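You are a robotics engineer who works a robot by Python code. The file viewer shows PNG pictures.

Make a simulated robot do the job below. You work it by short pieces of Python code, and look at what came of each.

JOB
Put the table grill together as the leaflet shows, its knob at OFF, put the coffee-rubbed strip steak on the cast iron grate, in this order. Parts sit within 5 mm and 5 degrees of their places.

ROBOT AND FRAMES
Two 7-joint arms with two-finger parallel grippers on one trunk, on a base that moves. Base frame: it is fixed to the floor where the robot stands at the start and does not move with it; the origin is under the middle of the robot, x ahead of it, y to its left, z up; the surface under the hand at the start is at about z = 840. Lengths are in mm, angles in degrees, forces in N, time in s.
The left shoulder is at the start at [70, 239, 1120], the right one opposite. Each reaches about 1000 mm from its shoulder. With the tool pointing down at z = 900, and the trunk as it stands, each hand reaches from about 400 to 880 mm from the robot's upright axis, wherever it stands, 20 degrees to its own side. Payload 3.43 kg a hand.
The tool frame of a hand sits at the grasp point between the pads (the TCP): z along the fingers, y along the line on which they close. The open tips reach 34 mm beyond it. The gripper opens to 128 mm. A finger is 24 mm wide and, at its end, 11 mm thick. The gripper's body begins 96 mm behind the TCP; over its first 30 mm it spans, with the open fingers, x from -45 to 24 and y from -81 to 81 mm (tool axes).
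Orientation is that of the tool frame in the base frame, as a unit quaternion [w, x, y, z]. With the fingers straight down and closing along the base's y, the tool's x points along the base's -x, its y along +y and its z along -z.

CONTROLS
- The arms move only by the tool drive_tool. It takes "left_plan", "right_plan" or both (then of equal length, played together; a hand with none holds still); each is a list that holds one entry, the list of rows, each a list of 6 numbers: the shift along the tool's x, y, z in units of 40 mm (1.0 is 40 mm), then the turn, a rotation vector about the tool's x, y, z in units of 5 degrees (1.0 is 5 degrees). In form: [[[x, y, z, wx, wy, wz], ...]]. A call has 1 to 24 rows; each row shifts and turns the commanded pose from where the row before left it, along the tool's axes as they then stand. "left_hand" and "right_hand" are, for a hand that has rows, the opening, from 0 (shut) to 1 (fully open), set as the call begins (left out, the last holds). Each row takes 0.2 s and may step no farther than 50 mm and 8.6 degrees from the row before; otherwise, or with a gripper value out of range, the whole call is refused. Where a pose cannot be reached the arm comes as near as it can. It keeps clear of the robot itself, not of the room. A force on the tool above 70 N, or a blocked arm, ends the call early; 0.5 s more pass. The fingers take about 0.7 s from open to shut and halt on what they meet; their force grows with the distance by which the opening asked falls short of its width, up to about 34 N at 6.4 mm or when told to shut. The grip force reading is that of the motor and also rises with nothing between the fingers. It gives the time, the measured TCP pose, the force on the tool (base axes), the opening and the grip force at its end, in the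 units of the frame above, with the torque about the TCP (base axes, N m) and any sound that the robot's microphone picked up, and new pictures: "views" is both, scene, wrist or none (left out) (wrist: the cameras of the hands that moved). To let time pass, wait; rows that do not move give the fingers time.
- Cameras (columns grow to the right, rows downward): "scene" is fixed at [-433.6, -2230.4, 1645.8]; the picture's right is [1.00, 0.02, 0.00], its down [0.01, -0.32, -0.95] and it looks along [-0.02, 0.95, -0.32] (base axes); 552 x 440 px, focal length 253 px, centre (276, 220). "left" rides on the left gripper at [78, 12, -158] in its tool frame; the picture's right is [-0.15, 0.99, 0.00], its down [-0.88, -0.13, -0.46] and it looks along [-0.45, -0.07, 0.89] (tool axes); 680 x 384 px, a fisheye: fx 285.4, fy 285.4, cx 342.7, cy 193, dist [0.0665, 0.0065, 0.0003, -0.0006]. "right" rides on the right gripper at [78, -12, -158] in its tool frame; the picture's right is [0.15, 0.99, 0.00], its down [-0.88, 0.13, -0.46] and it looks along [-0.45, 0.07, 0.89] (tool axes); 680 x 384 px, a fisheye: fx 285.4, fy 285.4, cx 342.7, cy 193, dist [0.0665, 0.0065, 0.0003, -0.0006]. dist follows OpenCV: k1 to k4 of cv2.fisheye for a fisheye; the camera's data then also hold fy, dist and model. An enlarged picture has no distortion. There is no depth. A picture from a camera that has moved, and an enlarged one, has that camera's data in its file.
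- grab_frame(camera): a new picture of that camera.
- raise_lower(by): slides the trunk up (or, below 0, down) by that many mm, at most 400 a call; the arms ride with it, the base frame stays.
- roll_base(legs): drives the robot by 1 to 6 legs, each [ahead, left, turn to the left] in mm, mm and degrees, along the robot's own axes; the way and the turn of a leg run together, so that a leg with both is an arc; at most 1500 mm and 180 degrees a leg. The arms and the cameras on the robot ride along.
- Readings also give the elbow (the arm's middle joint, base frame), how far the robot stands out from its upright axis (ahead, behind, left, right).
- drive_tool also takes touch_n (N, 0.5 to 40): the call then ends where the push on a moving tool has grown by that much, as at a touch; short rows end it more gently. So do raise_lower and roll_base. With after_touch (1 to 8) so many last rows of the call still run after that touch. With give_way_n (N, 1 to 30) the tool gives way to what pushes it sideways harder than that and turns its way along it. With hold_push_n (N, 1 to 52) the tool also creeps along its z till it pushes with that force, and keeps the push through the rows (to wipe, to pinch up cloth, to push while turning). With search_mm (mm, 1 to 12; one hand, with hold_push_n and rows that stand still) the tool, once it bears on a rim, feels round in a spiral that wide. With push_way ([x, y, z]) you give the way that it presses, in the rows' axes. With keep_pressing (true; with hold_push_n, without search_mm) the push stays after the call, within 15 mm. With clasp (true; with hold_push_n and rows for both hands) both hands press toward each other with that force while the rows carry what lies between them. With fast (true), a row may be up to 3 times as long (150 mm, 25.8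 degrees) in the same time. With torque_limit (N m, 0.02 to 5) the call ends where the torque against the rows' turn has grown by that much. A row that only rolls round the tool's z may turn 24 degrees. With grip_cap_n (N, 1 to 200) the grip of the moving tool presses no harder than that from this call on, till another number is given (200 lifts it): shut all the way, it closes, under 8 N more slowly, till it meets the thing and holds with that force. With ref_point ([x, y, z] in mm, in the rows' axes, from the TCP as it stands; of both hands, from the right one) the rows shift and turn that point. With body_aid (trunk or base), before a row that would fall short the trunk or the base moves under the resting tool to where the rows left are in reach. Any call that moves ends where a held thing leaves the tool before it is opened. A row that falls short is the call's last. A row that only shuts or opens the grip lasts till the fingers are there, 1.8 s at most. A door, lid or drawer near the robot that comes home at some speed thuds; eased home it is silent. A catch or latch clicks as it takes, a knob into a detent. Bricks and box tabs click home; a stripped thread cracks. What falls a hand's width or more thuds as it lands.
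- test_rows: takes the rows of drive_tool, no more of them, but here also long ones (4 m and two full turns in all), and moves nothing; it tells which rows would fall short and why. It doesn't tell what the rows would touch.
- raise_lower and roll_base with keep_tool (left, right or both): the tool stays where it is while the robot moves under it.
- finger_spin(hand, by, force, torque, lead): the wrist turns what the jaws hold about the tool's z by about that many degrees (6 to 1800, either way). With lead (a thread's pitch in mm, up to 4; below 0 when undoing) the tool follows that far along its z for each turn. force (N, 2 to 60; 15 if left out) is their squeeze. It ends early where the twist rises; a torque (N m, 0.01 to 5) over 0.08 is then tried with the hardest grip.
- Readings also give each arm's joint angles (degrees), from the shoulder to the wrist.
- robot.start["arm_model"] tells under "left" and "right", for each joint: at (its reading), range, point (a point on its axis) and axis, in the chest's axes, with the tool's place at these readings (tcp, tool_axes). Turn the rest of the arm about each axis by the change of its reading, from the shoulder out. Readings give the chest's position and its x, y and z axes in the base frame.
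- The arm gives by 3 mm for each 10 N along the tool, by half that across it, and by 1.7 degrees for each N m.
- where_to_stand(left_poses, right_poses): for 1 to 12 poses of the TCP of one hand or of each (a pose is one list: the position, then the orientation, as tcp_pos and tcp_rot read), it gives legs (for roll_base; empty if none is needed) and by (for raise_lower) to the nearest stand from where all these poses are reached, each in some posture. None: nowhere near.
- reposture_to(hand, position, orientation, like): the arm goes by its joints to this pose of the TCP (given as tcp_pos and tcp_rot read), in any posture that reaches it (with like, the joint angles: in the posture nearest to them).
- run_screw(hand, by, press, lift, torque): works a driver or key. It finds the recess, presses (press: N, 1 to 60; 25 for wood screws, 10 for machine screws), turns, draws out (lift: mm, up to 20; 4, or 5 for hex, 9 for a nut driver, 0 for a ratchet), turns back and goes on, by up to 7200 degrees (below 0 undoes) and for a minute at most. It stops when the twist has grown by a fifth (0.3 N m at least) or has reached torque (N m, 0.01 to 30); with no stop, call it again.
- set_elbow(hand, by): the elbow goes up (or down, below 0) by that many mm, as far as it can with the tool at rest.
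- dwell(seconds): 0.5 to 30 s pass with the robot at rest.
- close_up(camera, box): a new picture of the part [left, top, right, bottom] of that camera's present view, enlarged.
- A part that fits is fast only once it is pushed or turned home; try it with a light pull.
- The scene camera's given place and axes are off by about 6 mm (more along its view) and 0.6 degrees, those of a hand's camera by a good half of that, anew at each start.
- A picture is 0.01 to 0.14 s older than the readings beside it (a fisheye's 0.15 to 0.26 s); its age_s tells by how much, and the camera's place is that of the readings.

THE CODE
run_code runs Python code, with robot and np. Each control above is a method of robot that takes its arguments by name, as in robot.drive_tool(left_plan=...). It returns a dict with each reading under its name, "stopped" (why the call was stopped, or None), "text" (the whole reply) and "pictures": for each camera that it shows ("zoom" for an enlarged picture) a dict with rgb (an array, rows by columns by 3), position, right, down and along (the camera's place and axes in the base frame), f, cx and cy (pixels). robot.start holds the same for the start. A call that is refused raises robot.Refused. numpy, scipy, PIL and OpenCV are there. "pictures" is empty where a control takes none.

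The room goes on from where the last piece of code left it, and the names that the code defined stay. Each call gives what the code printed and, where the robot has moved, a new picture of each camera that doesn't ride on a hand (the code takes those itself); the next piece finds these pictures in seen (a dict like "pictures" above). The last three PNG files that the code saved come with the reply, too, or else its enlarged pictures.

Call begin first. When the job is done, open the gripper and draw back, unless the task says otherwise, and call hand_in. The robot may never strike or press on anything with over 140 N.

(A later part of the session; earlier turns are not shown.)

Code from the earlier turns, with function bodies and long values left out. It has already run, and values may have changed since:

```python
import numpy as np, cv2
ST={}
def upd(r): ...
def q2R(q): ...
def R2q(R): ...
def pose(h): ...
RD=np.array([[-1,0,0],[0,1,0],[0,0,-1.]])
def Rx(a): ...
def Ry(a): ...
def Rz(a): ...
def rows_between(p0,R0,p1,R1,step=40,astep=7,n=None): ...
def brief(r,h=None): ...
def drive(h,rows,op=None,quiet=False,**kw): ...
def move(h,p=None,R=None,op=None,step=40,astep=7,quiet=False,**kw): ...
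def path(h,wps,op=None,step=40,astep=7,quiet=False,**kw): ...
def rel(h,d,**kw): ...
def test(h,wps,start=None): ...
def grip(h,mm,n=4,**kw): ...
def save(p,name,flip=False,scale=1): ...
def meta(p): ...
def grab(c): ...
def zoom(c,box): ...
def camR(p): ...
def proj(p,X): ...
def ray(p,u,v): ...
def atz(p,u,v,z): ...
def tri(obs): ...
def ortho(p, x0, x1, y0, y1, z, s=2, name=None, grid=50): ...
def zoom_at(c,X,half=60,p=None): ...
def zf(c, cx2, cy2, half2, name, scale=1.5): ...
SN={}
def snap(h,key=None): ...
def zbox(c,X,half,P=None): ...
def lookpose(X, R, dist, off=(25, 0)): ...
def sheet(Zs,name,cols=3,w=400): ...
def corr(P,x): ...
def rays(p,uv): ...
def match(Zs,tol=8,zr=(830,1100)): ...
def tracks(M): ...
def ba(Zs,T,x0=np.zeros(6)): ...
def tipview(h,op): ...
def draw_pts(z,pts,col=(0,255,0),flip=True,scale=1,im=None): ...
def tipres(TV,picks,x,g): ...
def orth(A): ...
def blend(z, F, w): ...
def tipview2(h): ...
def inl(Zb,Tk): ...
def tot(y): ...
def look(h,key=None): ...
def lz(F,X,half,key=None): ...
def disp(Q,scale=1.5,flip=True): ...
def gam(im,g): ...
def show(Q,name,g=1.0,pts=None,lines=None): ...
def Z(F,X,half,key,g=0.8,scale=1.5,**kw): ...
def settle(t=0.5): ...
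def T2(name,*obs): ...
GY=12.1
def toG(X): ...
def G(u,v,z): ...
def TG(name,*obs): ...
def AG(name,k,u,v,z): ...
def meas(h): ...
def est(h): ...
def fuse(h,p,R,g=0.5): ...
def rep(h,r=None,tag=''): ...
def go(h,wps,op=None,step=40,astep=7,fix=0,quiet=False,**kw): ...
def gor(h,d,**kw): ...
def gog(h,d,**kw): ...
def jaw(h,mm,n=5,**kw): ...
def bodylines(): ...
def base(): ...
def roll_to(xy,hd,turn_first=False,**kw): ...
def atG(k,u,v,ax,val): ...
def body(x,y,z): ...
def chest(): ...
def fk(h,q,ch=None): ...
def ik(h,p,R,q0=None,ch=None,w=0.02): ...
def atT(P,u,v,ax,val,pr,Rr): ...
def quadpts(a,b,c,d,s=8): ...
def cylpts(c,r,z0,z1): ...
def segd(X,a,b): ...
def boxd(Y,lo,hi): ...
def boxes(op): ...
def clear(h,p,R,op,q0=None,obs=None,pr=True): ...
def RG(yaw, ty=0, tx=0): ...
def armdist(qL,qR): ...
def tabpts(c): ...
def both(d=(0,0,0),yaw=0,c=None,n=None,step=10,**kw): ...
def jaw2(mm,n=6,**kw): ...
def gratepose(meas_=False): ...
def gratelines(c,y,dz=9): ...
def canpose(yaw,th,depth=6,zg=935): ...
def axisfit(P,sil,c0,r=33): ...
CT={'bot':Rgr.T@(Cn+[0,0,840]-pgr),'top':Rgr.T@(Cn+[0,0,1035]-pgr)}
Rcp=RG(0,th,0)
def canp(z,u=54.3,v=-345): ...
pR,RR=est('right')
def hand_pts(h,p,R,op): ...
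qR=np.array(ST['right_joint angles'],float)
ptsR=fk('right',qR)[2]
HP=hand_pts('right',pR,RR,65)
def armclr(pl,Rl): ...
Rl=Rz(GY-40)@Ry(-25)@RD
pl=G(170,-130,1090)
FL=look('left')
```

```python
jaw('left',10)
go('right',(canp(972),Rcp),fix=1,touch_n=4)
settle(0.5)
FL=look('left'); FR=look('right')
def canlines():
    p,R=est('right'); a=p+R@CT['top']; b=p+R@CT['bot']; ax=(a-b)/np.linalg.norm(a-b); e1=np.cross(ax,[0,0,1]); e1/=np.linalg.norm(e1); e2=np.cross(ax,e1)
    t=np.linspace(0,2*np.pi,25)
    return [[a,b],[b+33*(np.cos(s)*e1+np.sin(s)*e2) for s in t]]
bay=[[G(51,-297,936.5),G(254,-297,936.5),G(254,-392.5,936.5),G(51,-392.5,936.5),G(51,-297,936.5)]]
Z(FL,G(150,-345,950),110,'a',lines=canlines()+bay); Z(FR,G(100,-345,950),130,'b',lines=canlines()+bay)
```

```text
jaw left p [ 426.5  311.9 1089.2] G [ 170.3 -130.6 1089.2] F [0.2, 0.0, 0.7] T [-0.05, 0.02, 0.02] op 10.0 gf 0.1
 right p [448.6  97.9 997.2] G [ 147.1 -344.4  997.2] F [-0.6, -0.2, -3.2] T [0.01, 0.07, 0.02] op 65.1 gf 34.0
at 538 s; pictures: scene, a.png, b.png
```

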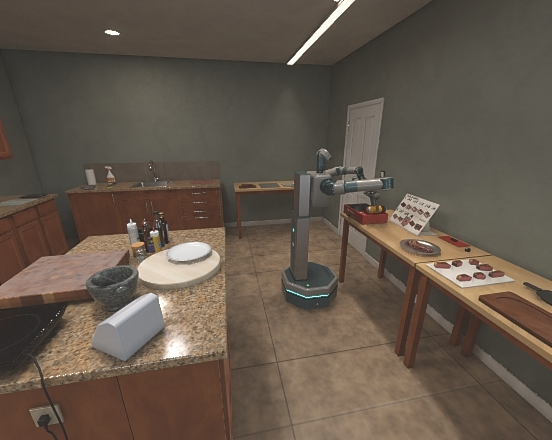

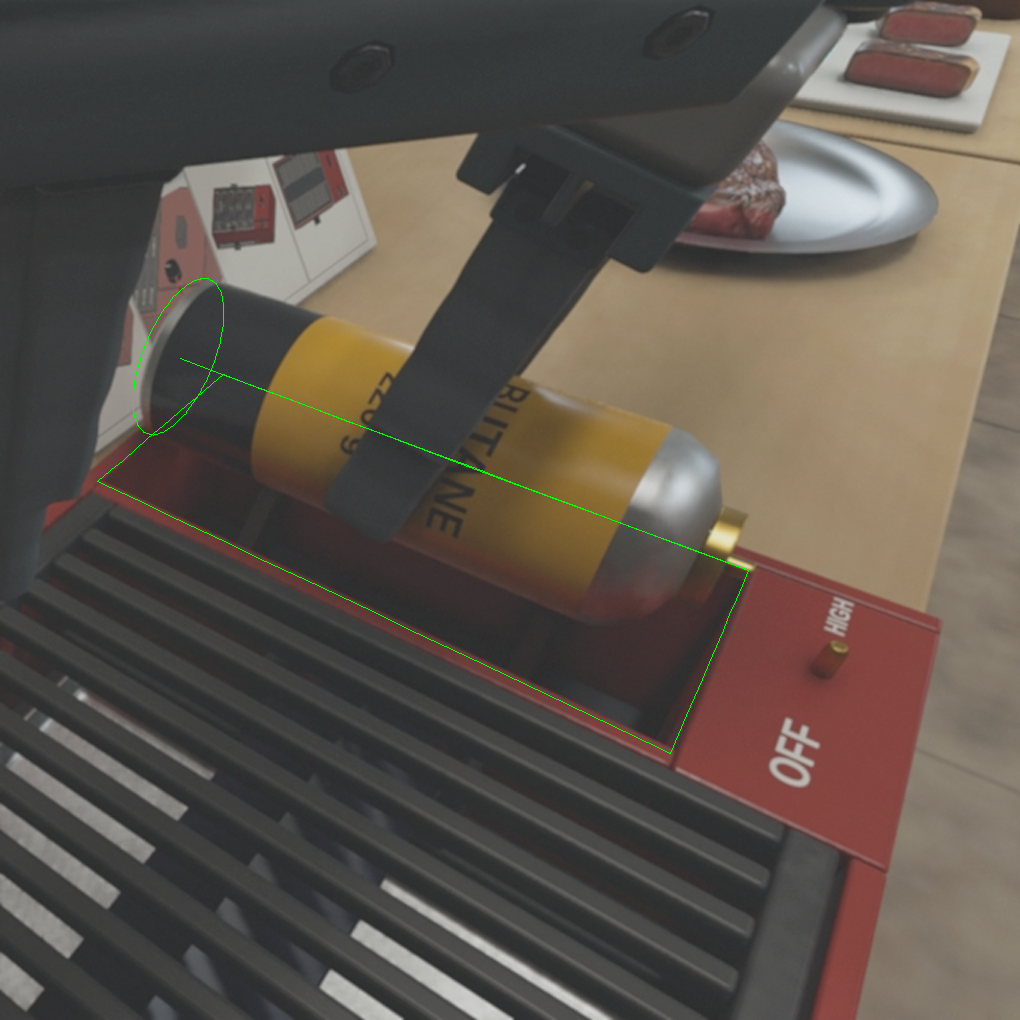

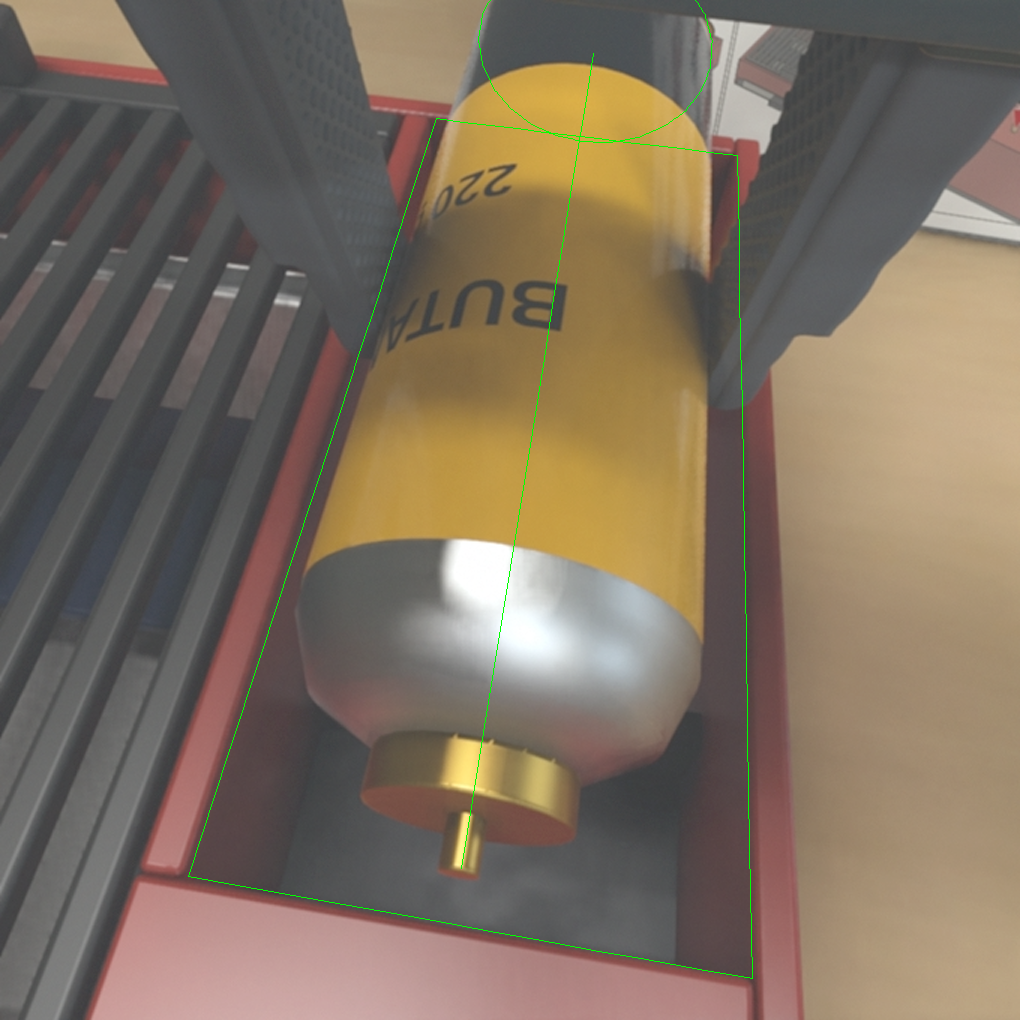

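```python
r=go('right',(canp(941),Rcp),step=8,touch_n=3)
settle(0.5)
FL=look('left'); FR=look('right')
Z(FL,G(150,-345,940),100,'a',lines=canlines()+bay); Z(FR,G(100,-345,940),130,'b',lines=canlines()+bay)
```

```text
right p [449.4  97.  966.4] G [ 147.7 -345.5  966.4] F [-0.3, 0.0, -3.7] T [-0.02, 0.04, -0.04] op 65.1 gf 34.2
at 541 s; pictures: scene, a.png, b.png
```

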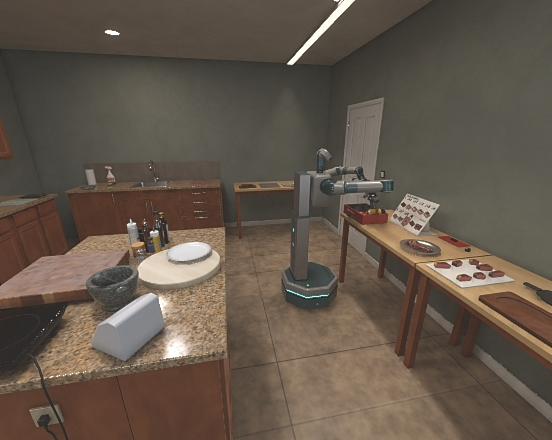

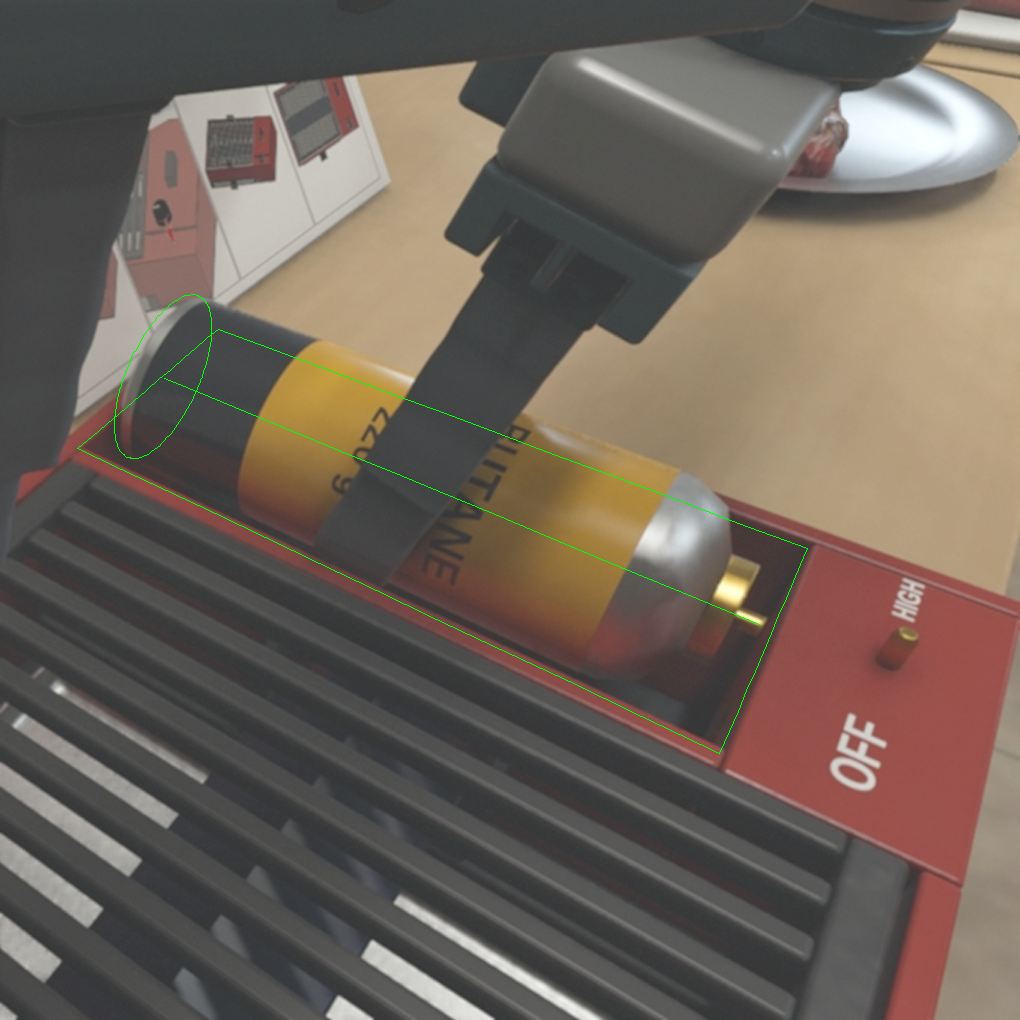

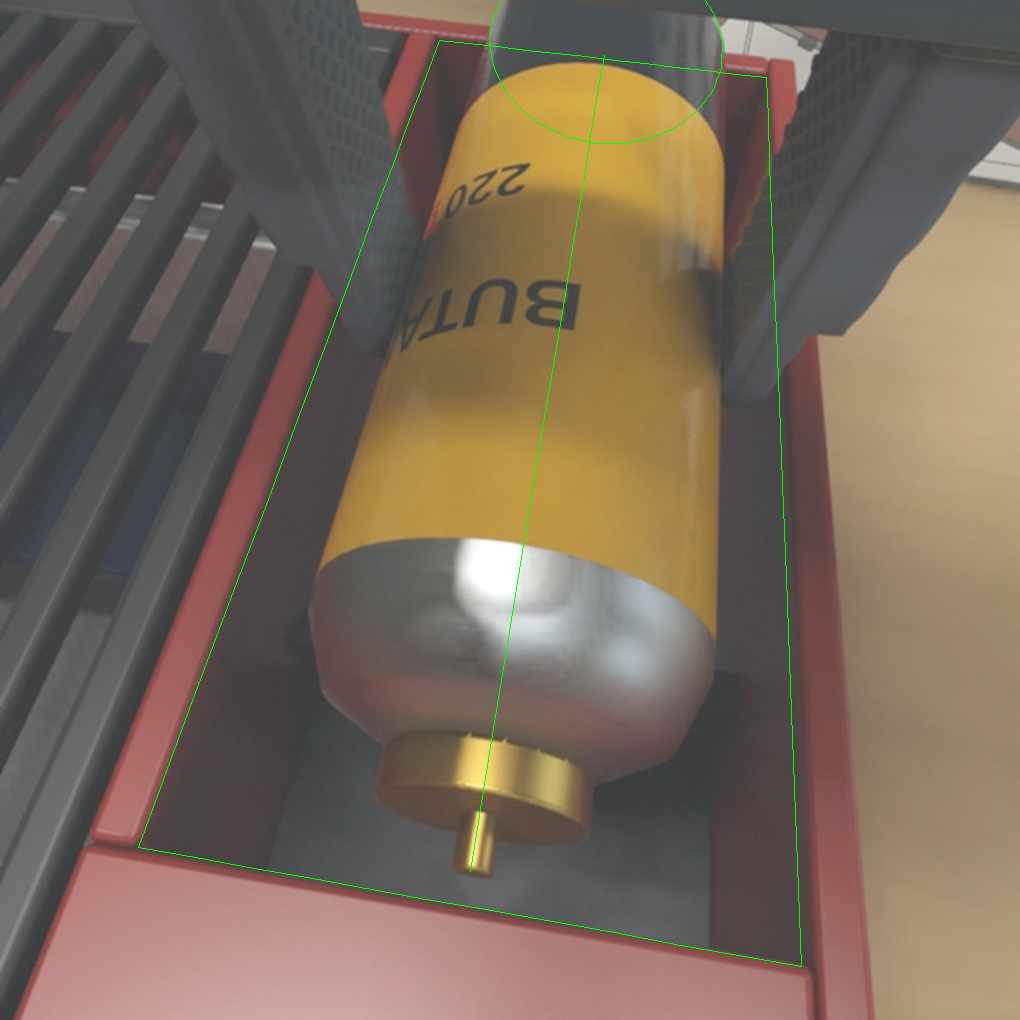

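```python
r=go('right',(canp(912,v=-344.6),Rcp),step=6,touch_n=3)
settle(0.5)
FL=look('left'); FR=look('right')
Z(FL,G(150,-345,930),100,'a',lines=canlines()+bay); Z(FR,G(110,-345,930),130,'b',lines=canlines()+bay)
```

```text
right p [448.6  98.3 938. ] G [ 147.2 -344.1  938. ] F [1.5, 0.1, -3.1] T [-0.01, 0.0, 0.0] op 65.1 gf 34.2
at 543 s; pictures: scene, a.png, b.png
```

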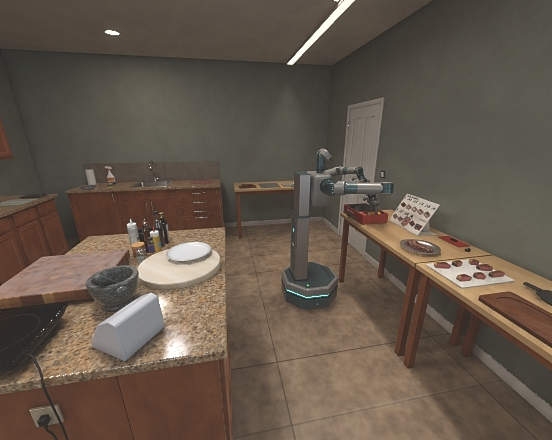

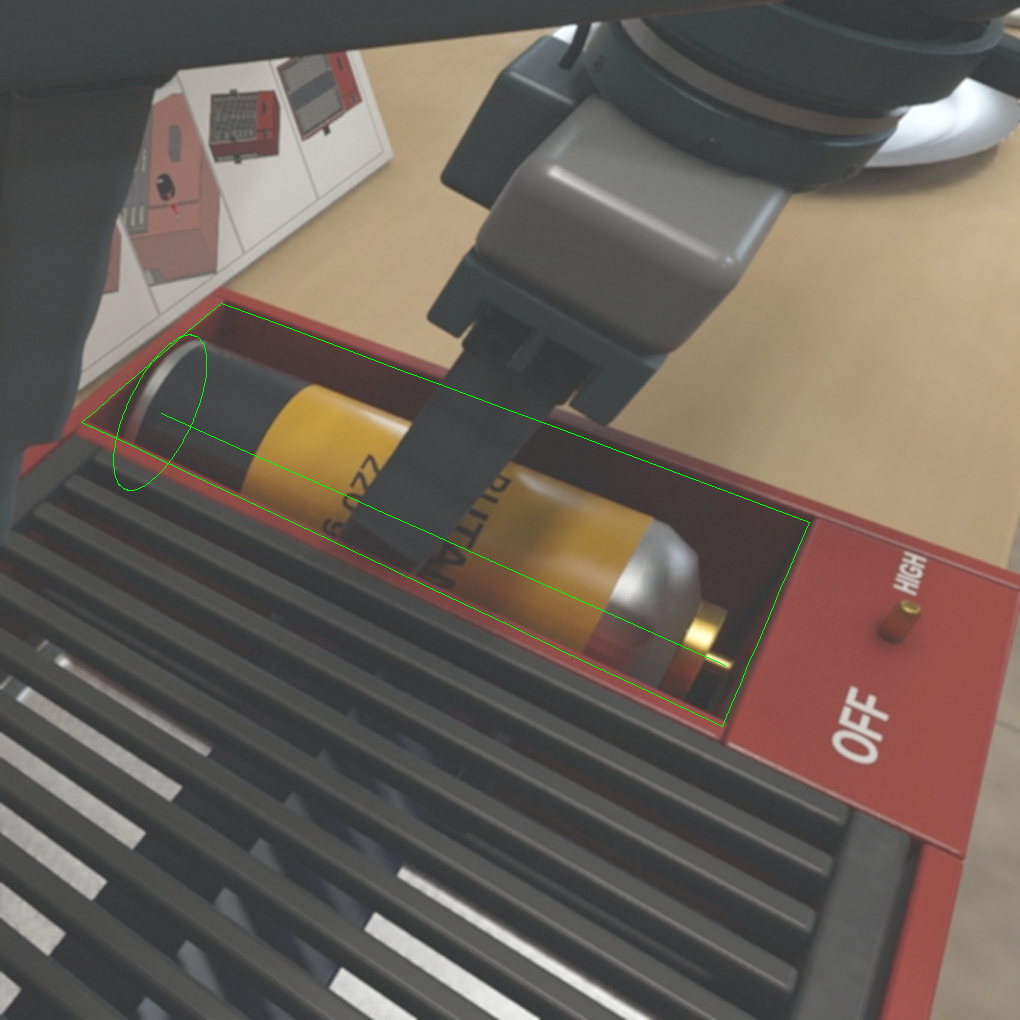

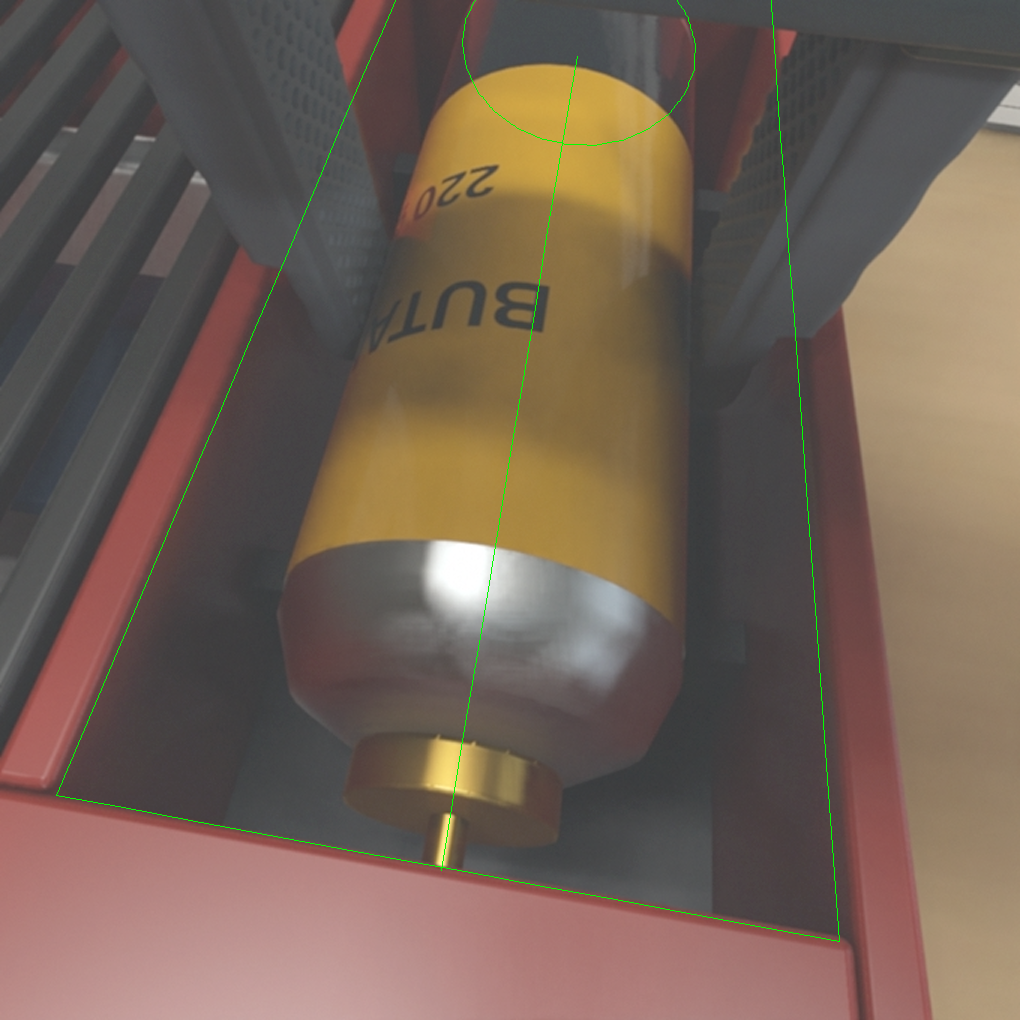

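```python
r=go('right',(canp(897,v=-344.8),Rcp),step=1.5,touch_n=2.5)
r=settle(0.6); rep('right',r)
p,R=est('right'); print('axis',toG(p+R@CT['top']),toG(p+R@CT['bot']))
FL=look('left'); FR=look('right')
Z(FL,G(150,-345,930),100,'a',lines=bay); Z(FR,G(110,-345,930),130,'b',lines=bay)
```

```text
right p [448.2  98.1 933.4] G [ 146.7 -344.2  933.4] F [0.4, -0.1, -2.4] T [-0.05, 0.08, -0.02] op 65.1 gf 34.5
   STOPPED: stopped in row 6 (right hand): the force on the tool changed by as much as was asked; the commanded pose now lies on the row's line, as far along as the tool got
   >> stopped in row 6 (right hand): the force on the tool changed by as much as was asked; the commanded pose now lies on the row's line, as far along as the tool got
 right p [448.2  98.1 933.4] G [ 146.7 -344.2  933.4] F [-0.9, 0.3, -1.9] T [-0.06, 0.07, -0.05] op 65.1 gf 34.2
axis [  53.53 -344.47  908.18] [ 248.53 -343.74  908.07]
at 545 s; pictures: scene, a.png, b.png
```

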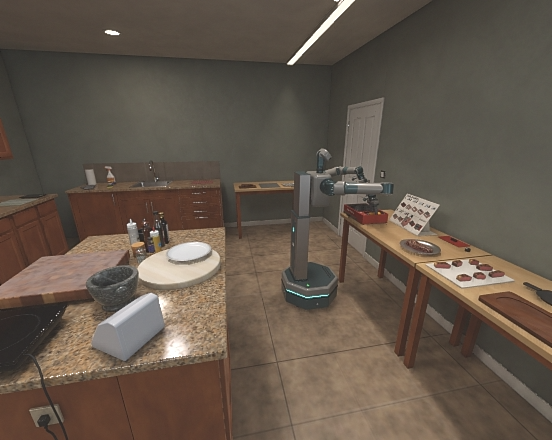

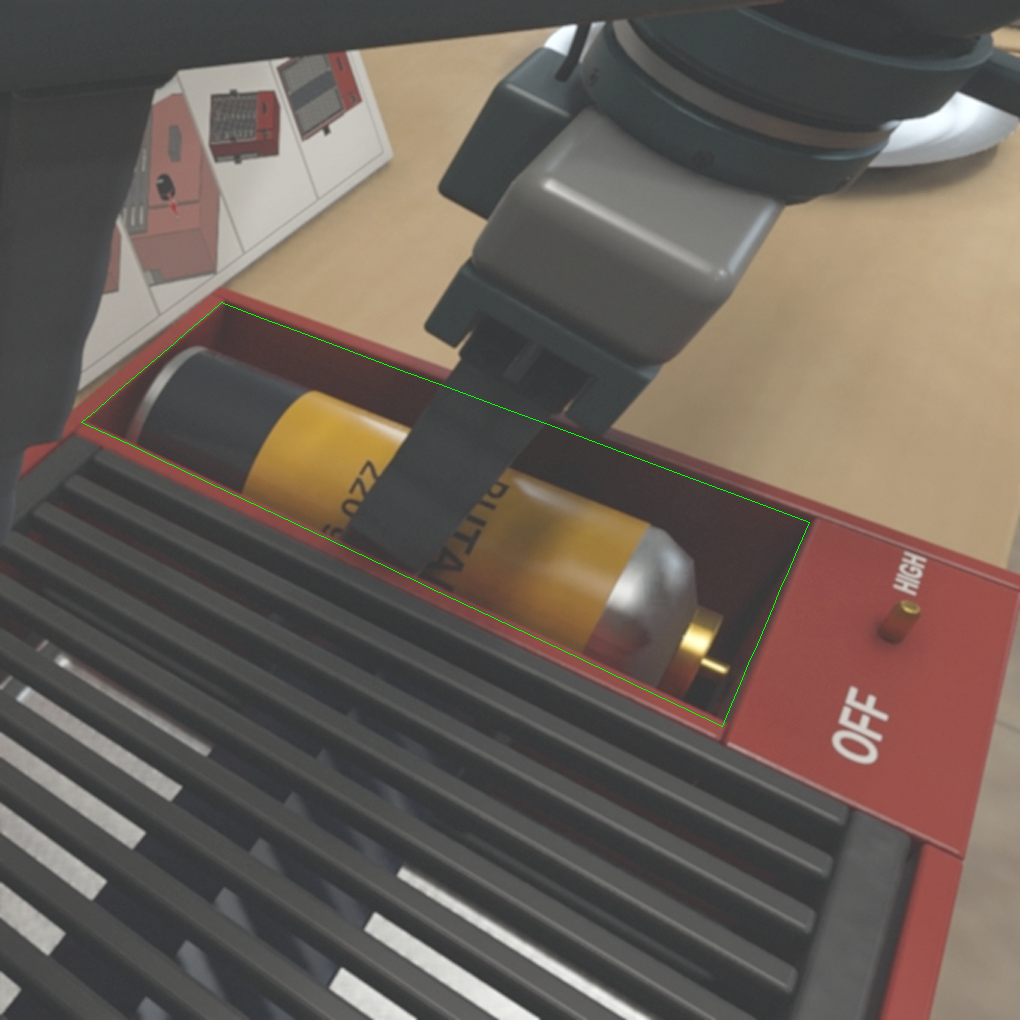

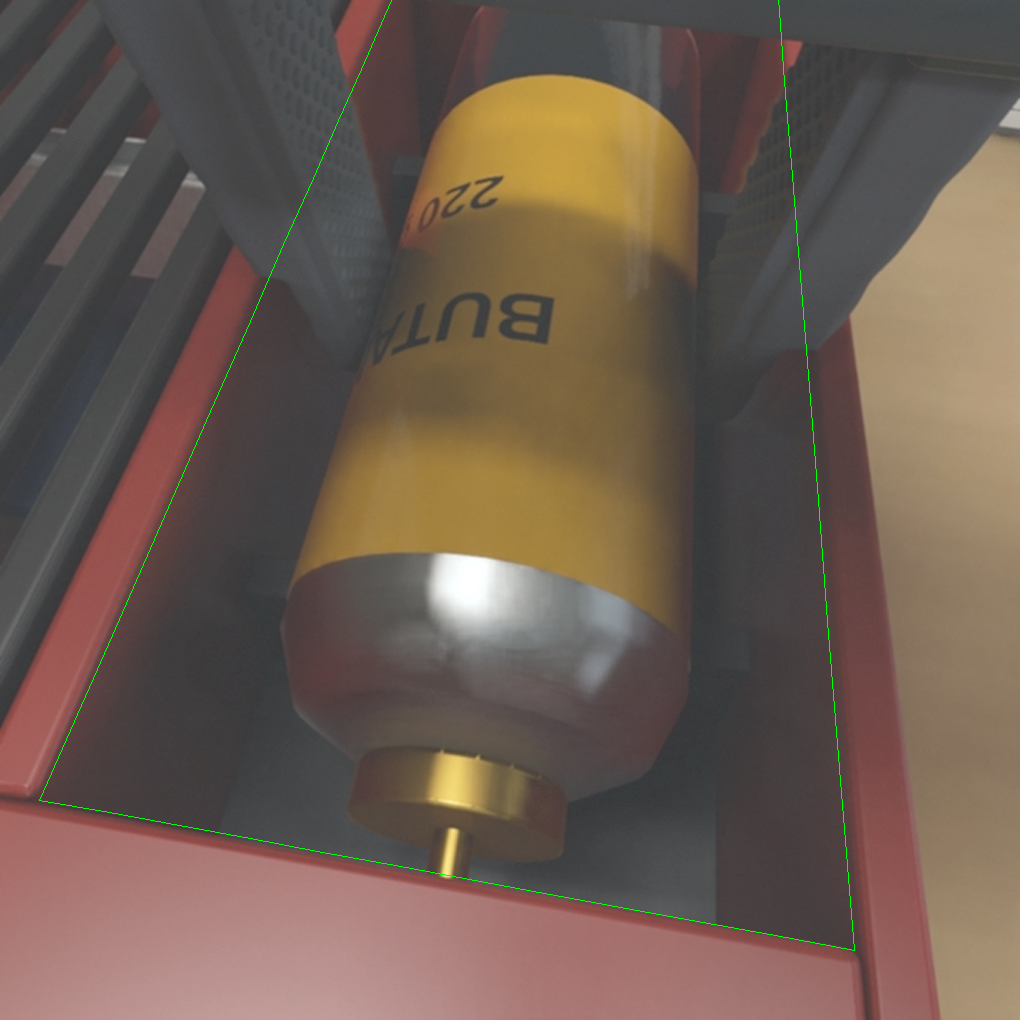

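```python
gog('right',(0,-0.3,0.8))
r=jaw('right',69.5,n=6)
r=settle(0.8); rep('right',r)
FL=look('left'); FR=look('right')
Z(FL,G(150,-345,930),100,'a',lines=bay); Z(FR,G(110,-345,930),130,'b',lines=bay)
```

```text
right p [448.5  97.6 934.4] G [ 146.9 -344.7  934.4] F [0.0, 0.5, -3.5] T [-0.03, 0.04, -0.01] op 65.1 gf 33.6
jaw right p [448.8  97.5 934.5] G [ 147.2 -344.9  934.5] F [-0.9, -0.1, 0.7] T [-0.01, 0.03, -0.01] op 69.4 gf 0.0
 right p [448.8  97.5 934.5] G [ 147.2 -344.9  934.5] F [0.3, -0.3, 0.5] T [0.0, 0.03, -0.02] op 69.4 gf 0.1
at 548 s; pictures: scene, a.png, b.png
```

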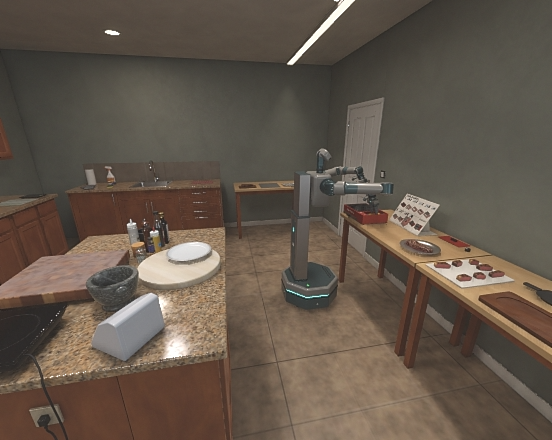

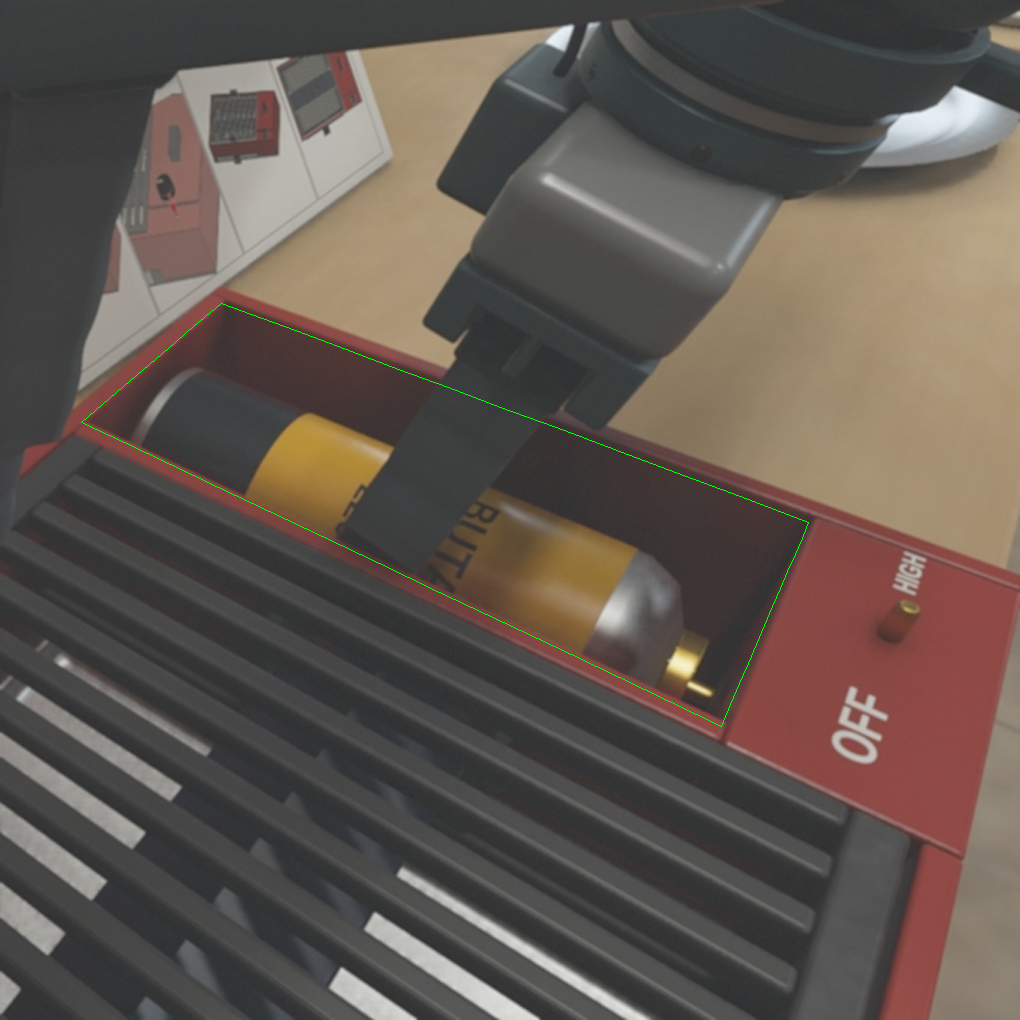

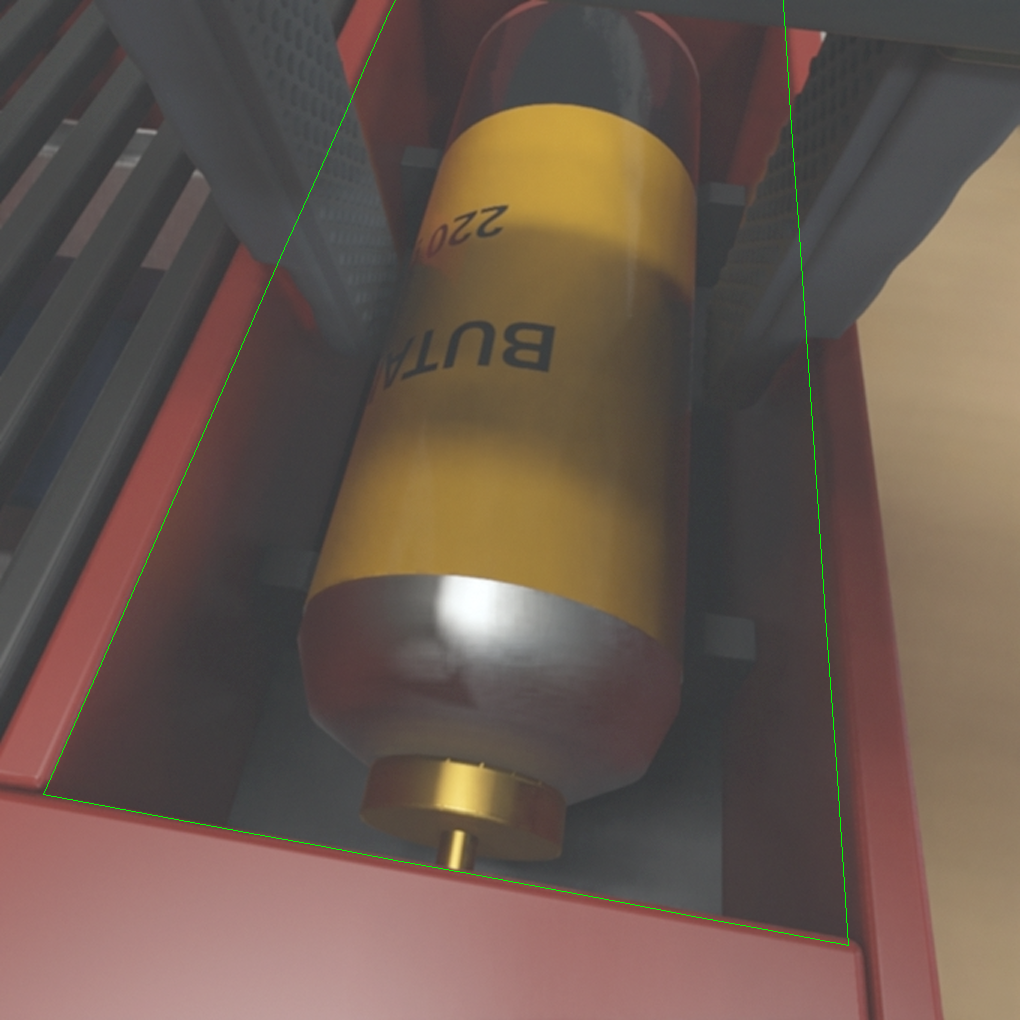

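```python
gog('right',(0,0,70),step=12,touch_n=4)
go('right',(G(150,-345,1040),RG(0,0,0)),op=110)
settle(0.5)
FL=look('left'); FR=look('right')
Z(FL,G(150,-345,910),100,'a',g=0.7); Z(FR,G(150,-345,910),130,'b',g=0.7)
```

```text
right p [ 447.6   97.3 1005.1] G [ 145.9 -344.8 1005.1] F [-0.7, 0.3, -0.2] T [-0.04, 0.0, 0.0] op 69.4 gf 0.0
 right p [ 451.6   98.2 1039.7] G [ 150.  -344.8 1039.7] F [0.4, -0.2, 1.1] T [-0.02, 0.01, 0.0] op 110.1 gf 0.0
at 553 s; pictures: scene, a.png, b.png
```

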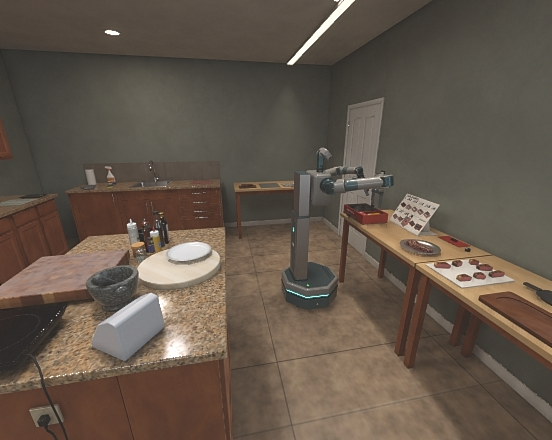

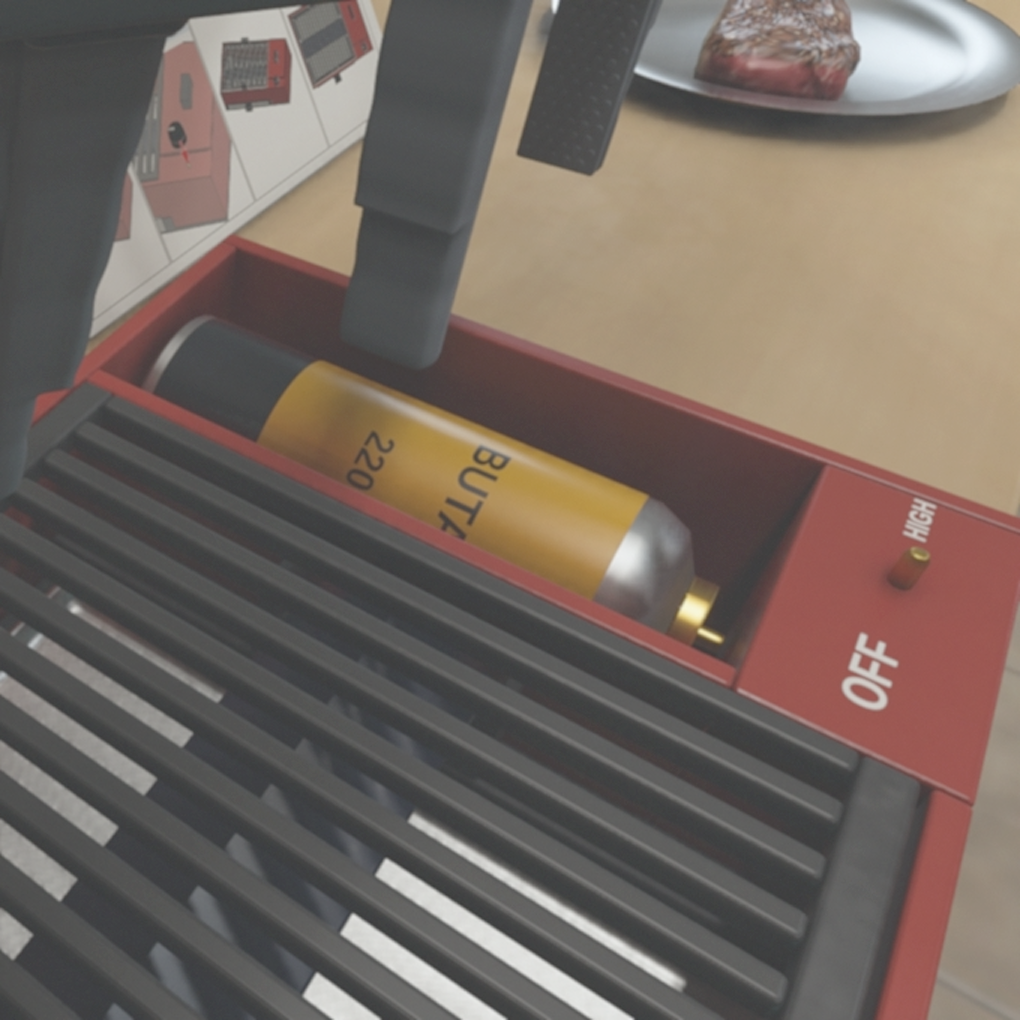

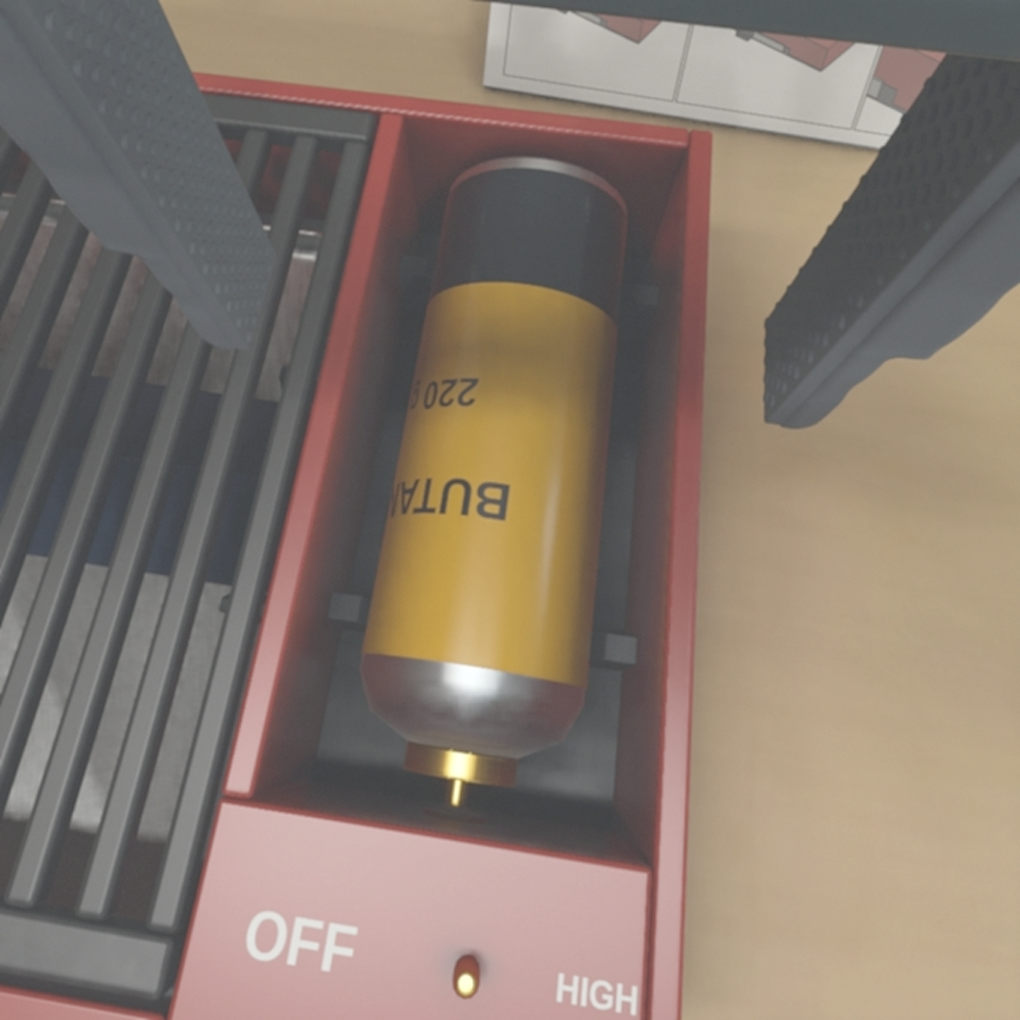

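```python
SN['c_L']=SN['a']; SN['c_R']=SN['b']
TG('valve tip',('c_L',722,641),('c_R',456,805))
go('right',(G(215,-345,1030),RG(0,-10,0)))
settle(0.5)
FR=look('right')
Z(FR,G(56,-345,897),40,'a',g=0.5); Z(FR,G(250,-345,925),50,'b',g=0.6); show(disp(FR,2),'c.png')
```

```text
valve tip [  53.3 -345.3  898.4] [0.07, 0.07]
 right p [ 516.4  111.8 1030.4] G [ 216.2 -345.1 1030.4] F [0.2, 0.6, 0.3] T [0.02, 0.02, -0.01] op 110.1 gf 0.0
at 555 s; pictures: scene, a.png, b.png, c.png
```

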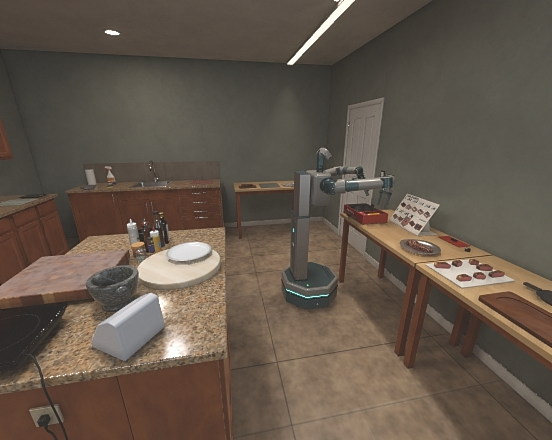

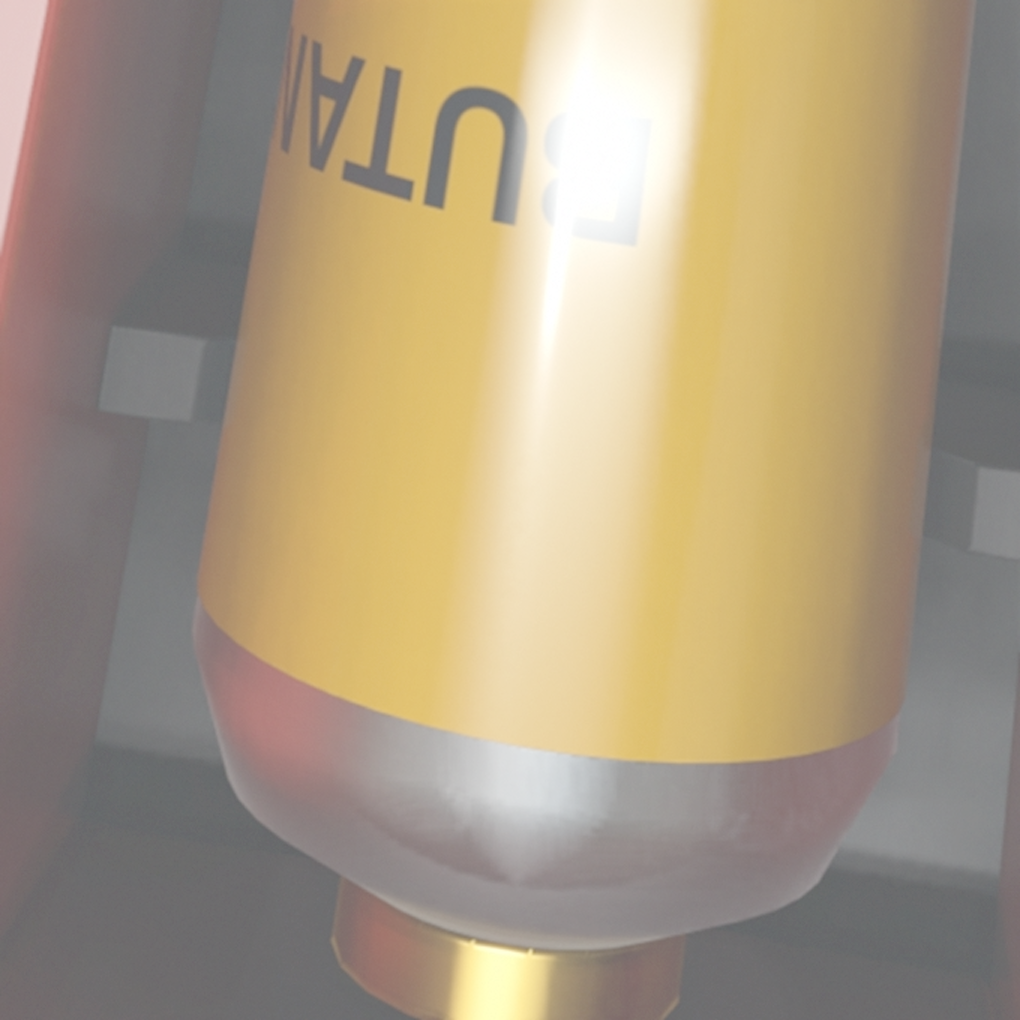

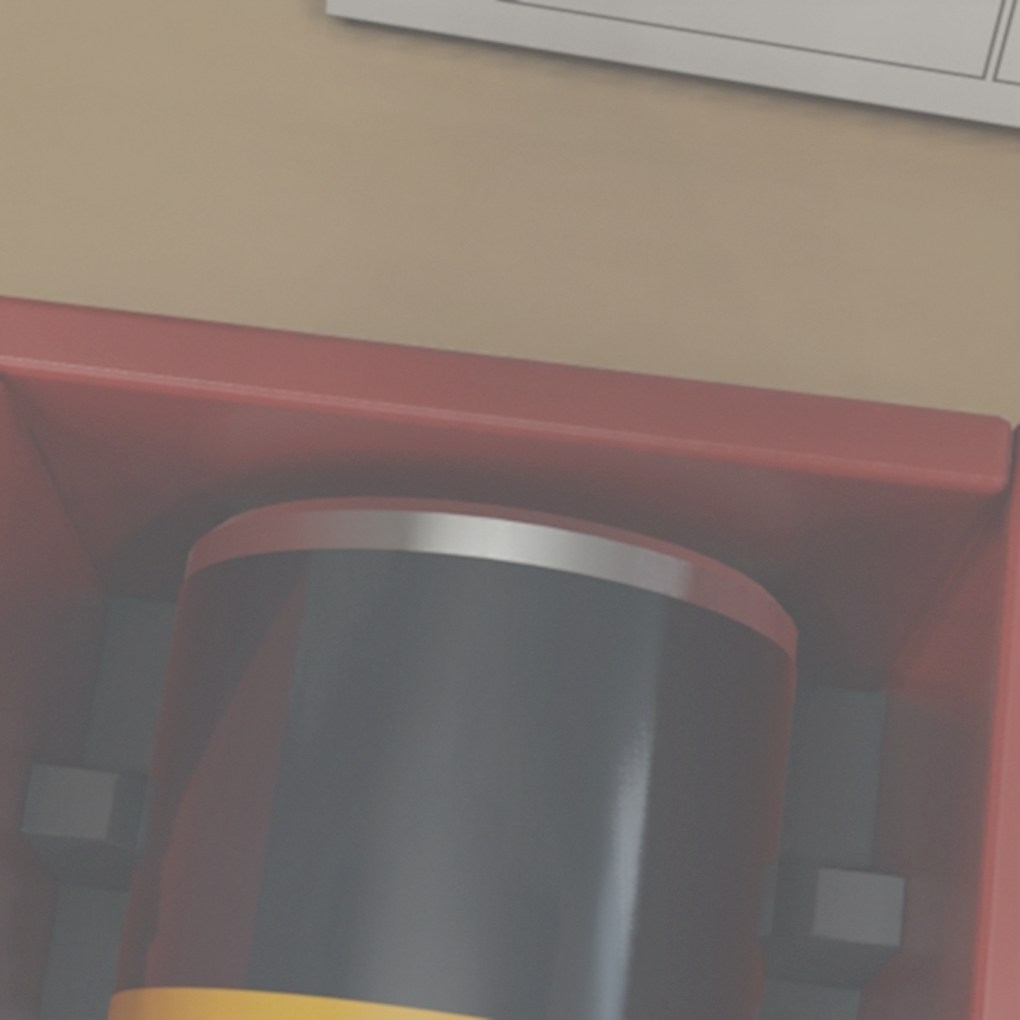

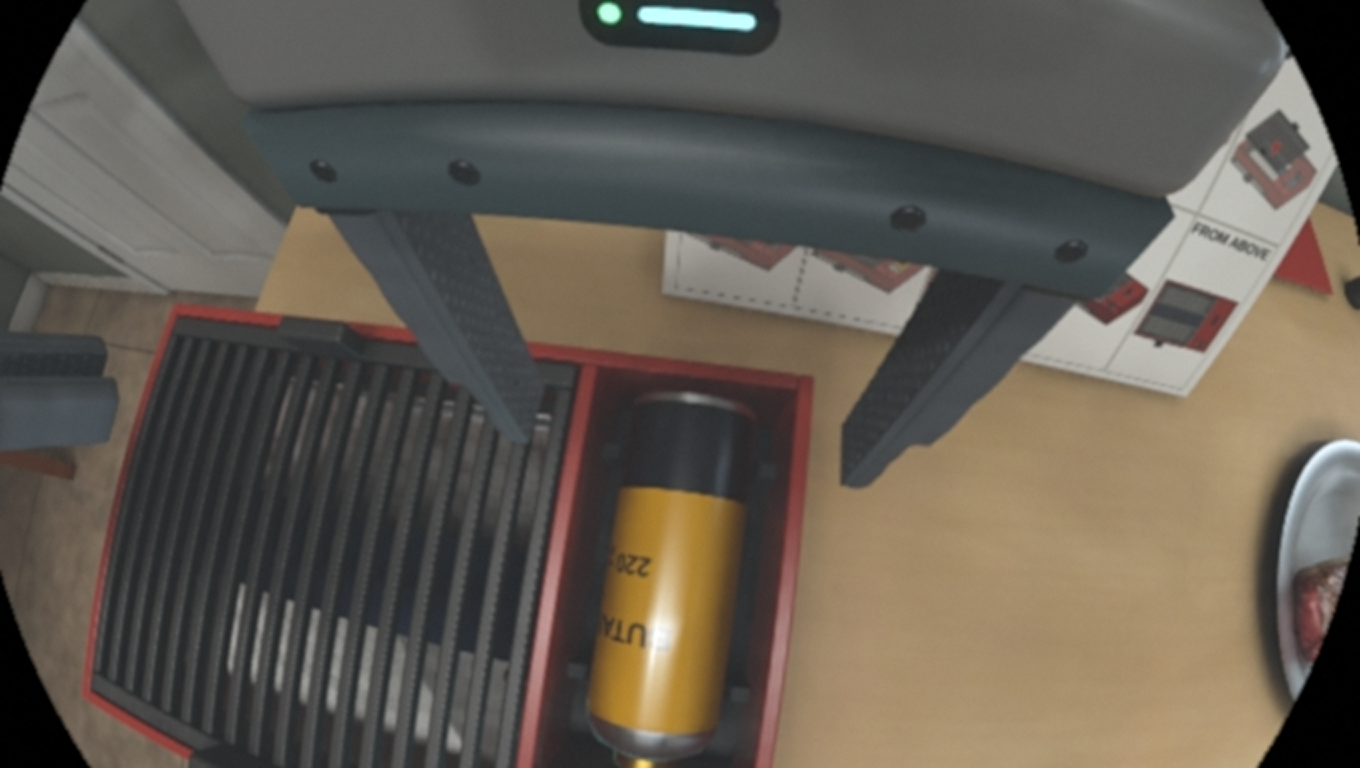

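```python
go('right',(G(165,-345,1020),RG(0,-15,0)))
settle(0.5)
FR=look('right')
Z(FR,G(56,-345,897),40,'a',g=0.5)
go('right',(G(130,-345,1020),RG(0,-5,0)))
settle(0.5)
FR=look('right')
Z(FR,G(56,-345,897),40,'b',g=0.5)
```

```text
right p [ 466.4  101.  1019.6] G [ 165.1 -345.2 1019.6] F [0.1, 0.0, -0.9] T [-0.01, -0.02, 0.03] op 110.1 gf 0.0
 right p [ 431.5   93.9 1019.9] G [ 129.5 -344.8 1019.9] F [0.4, -0.3, -0.5] T [0.02, -0.02, -0.05] op 110.1 gf 0.1
at 559 s; pictures: scene, a.png, b.png
```

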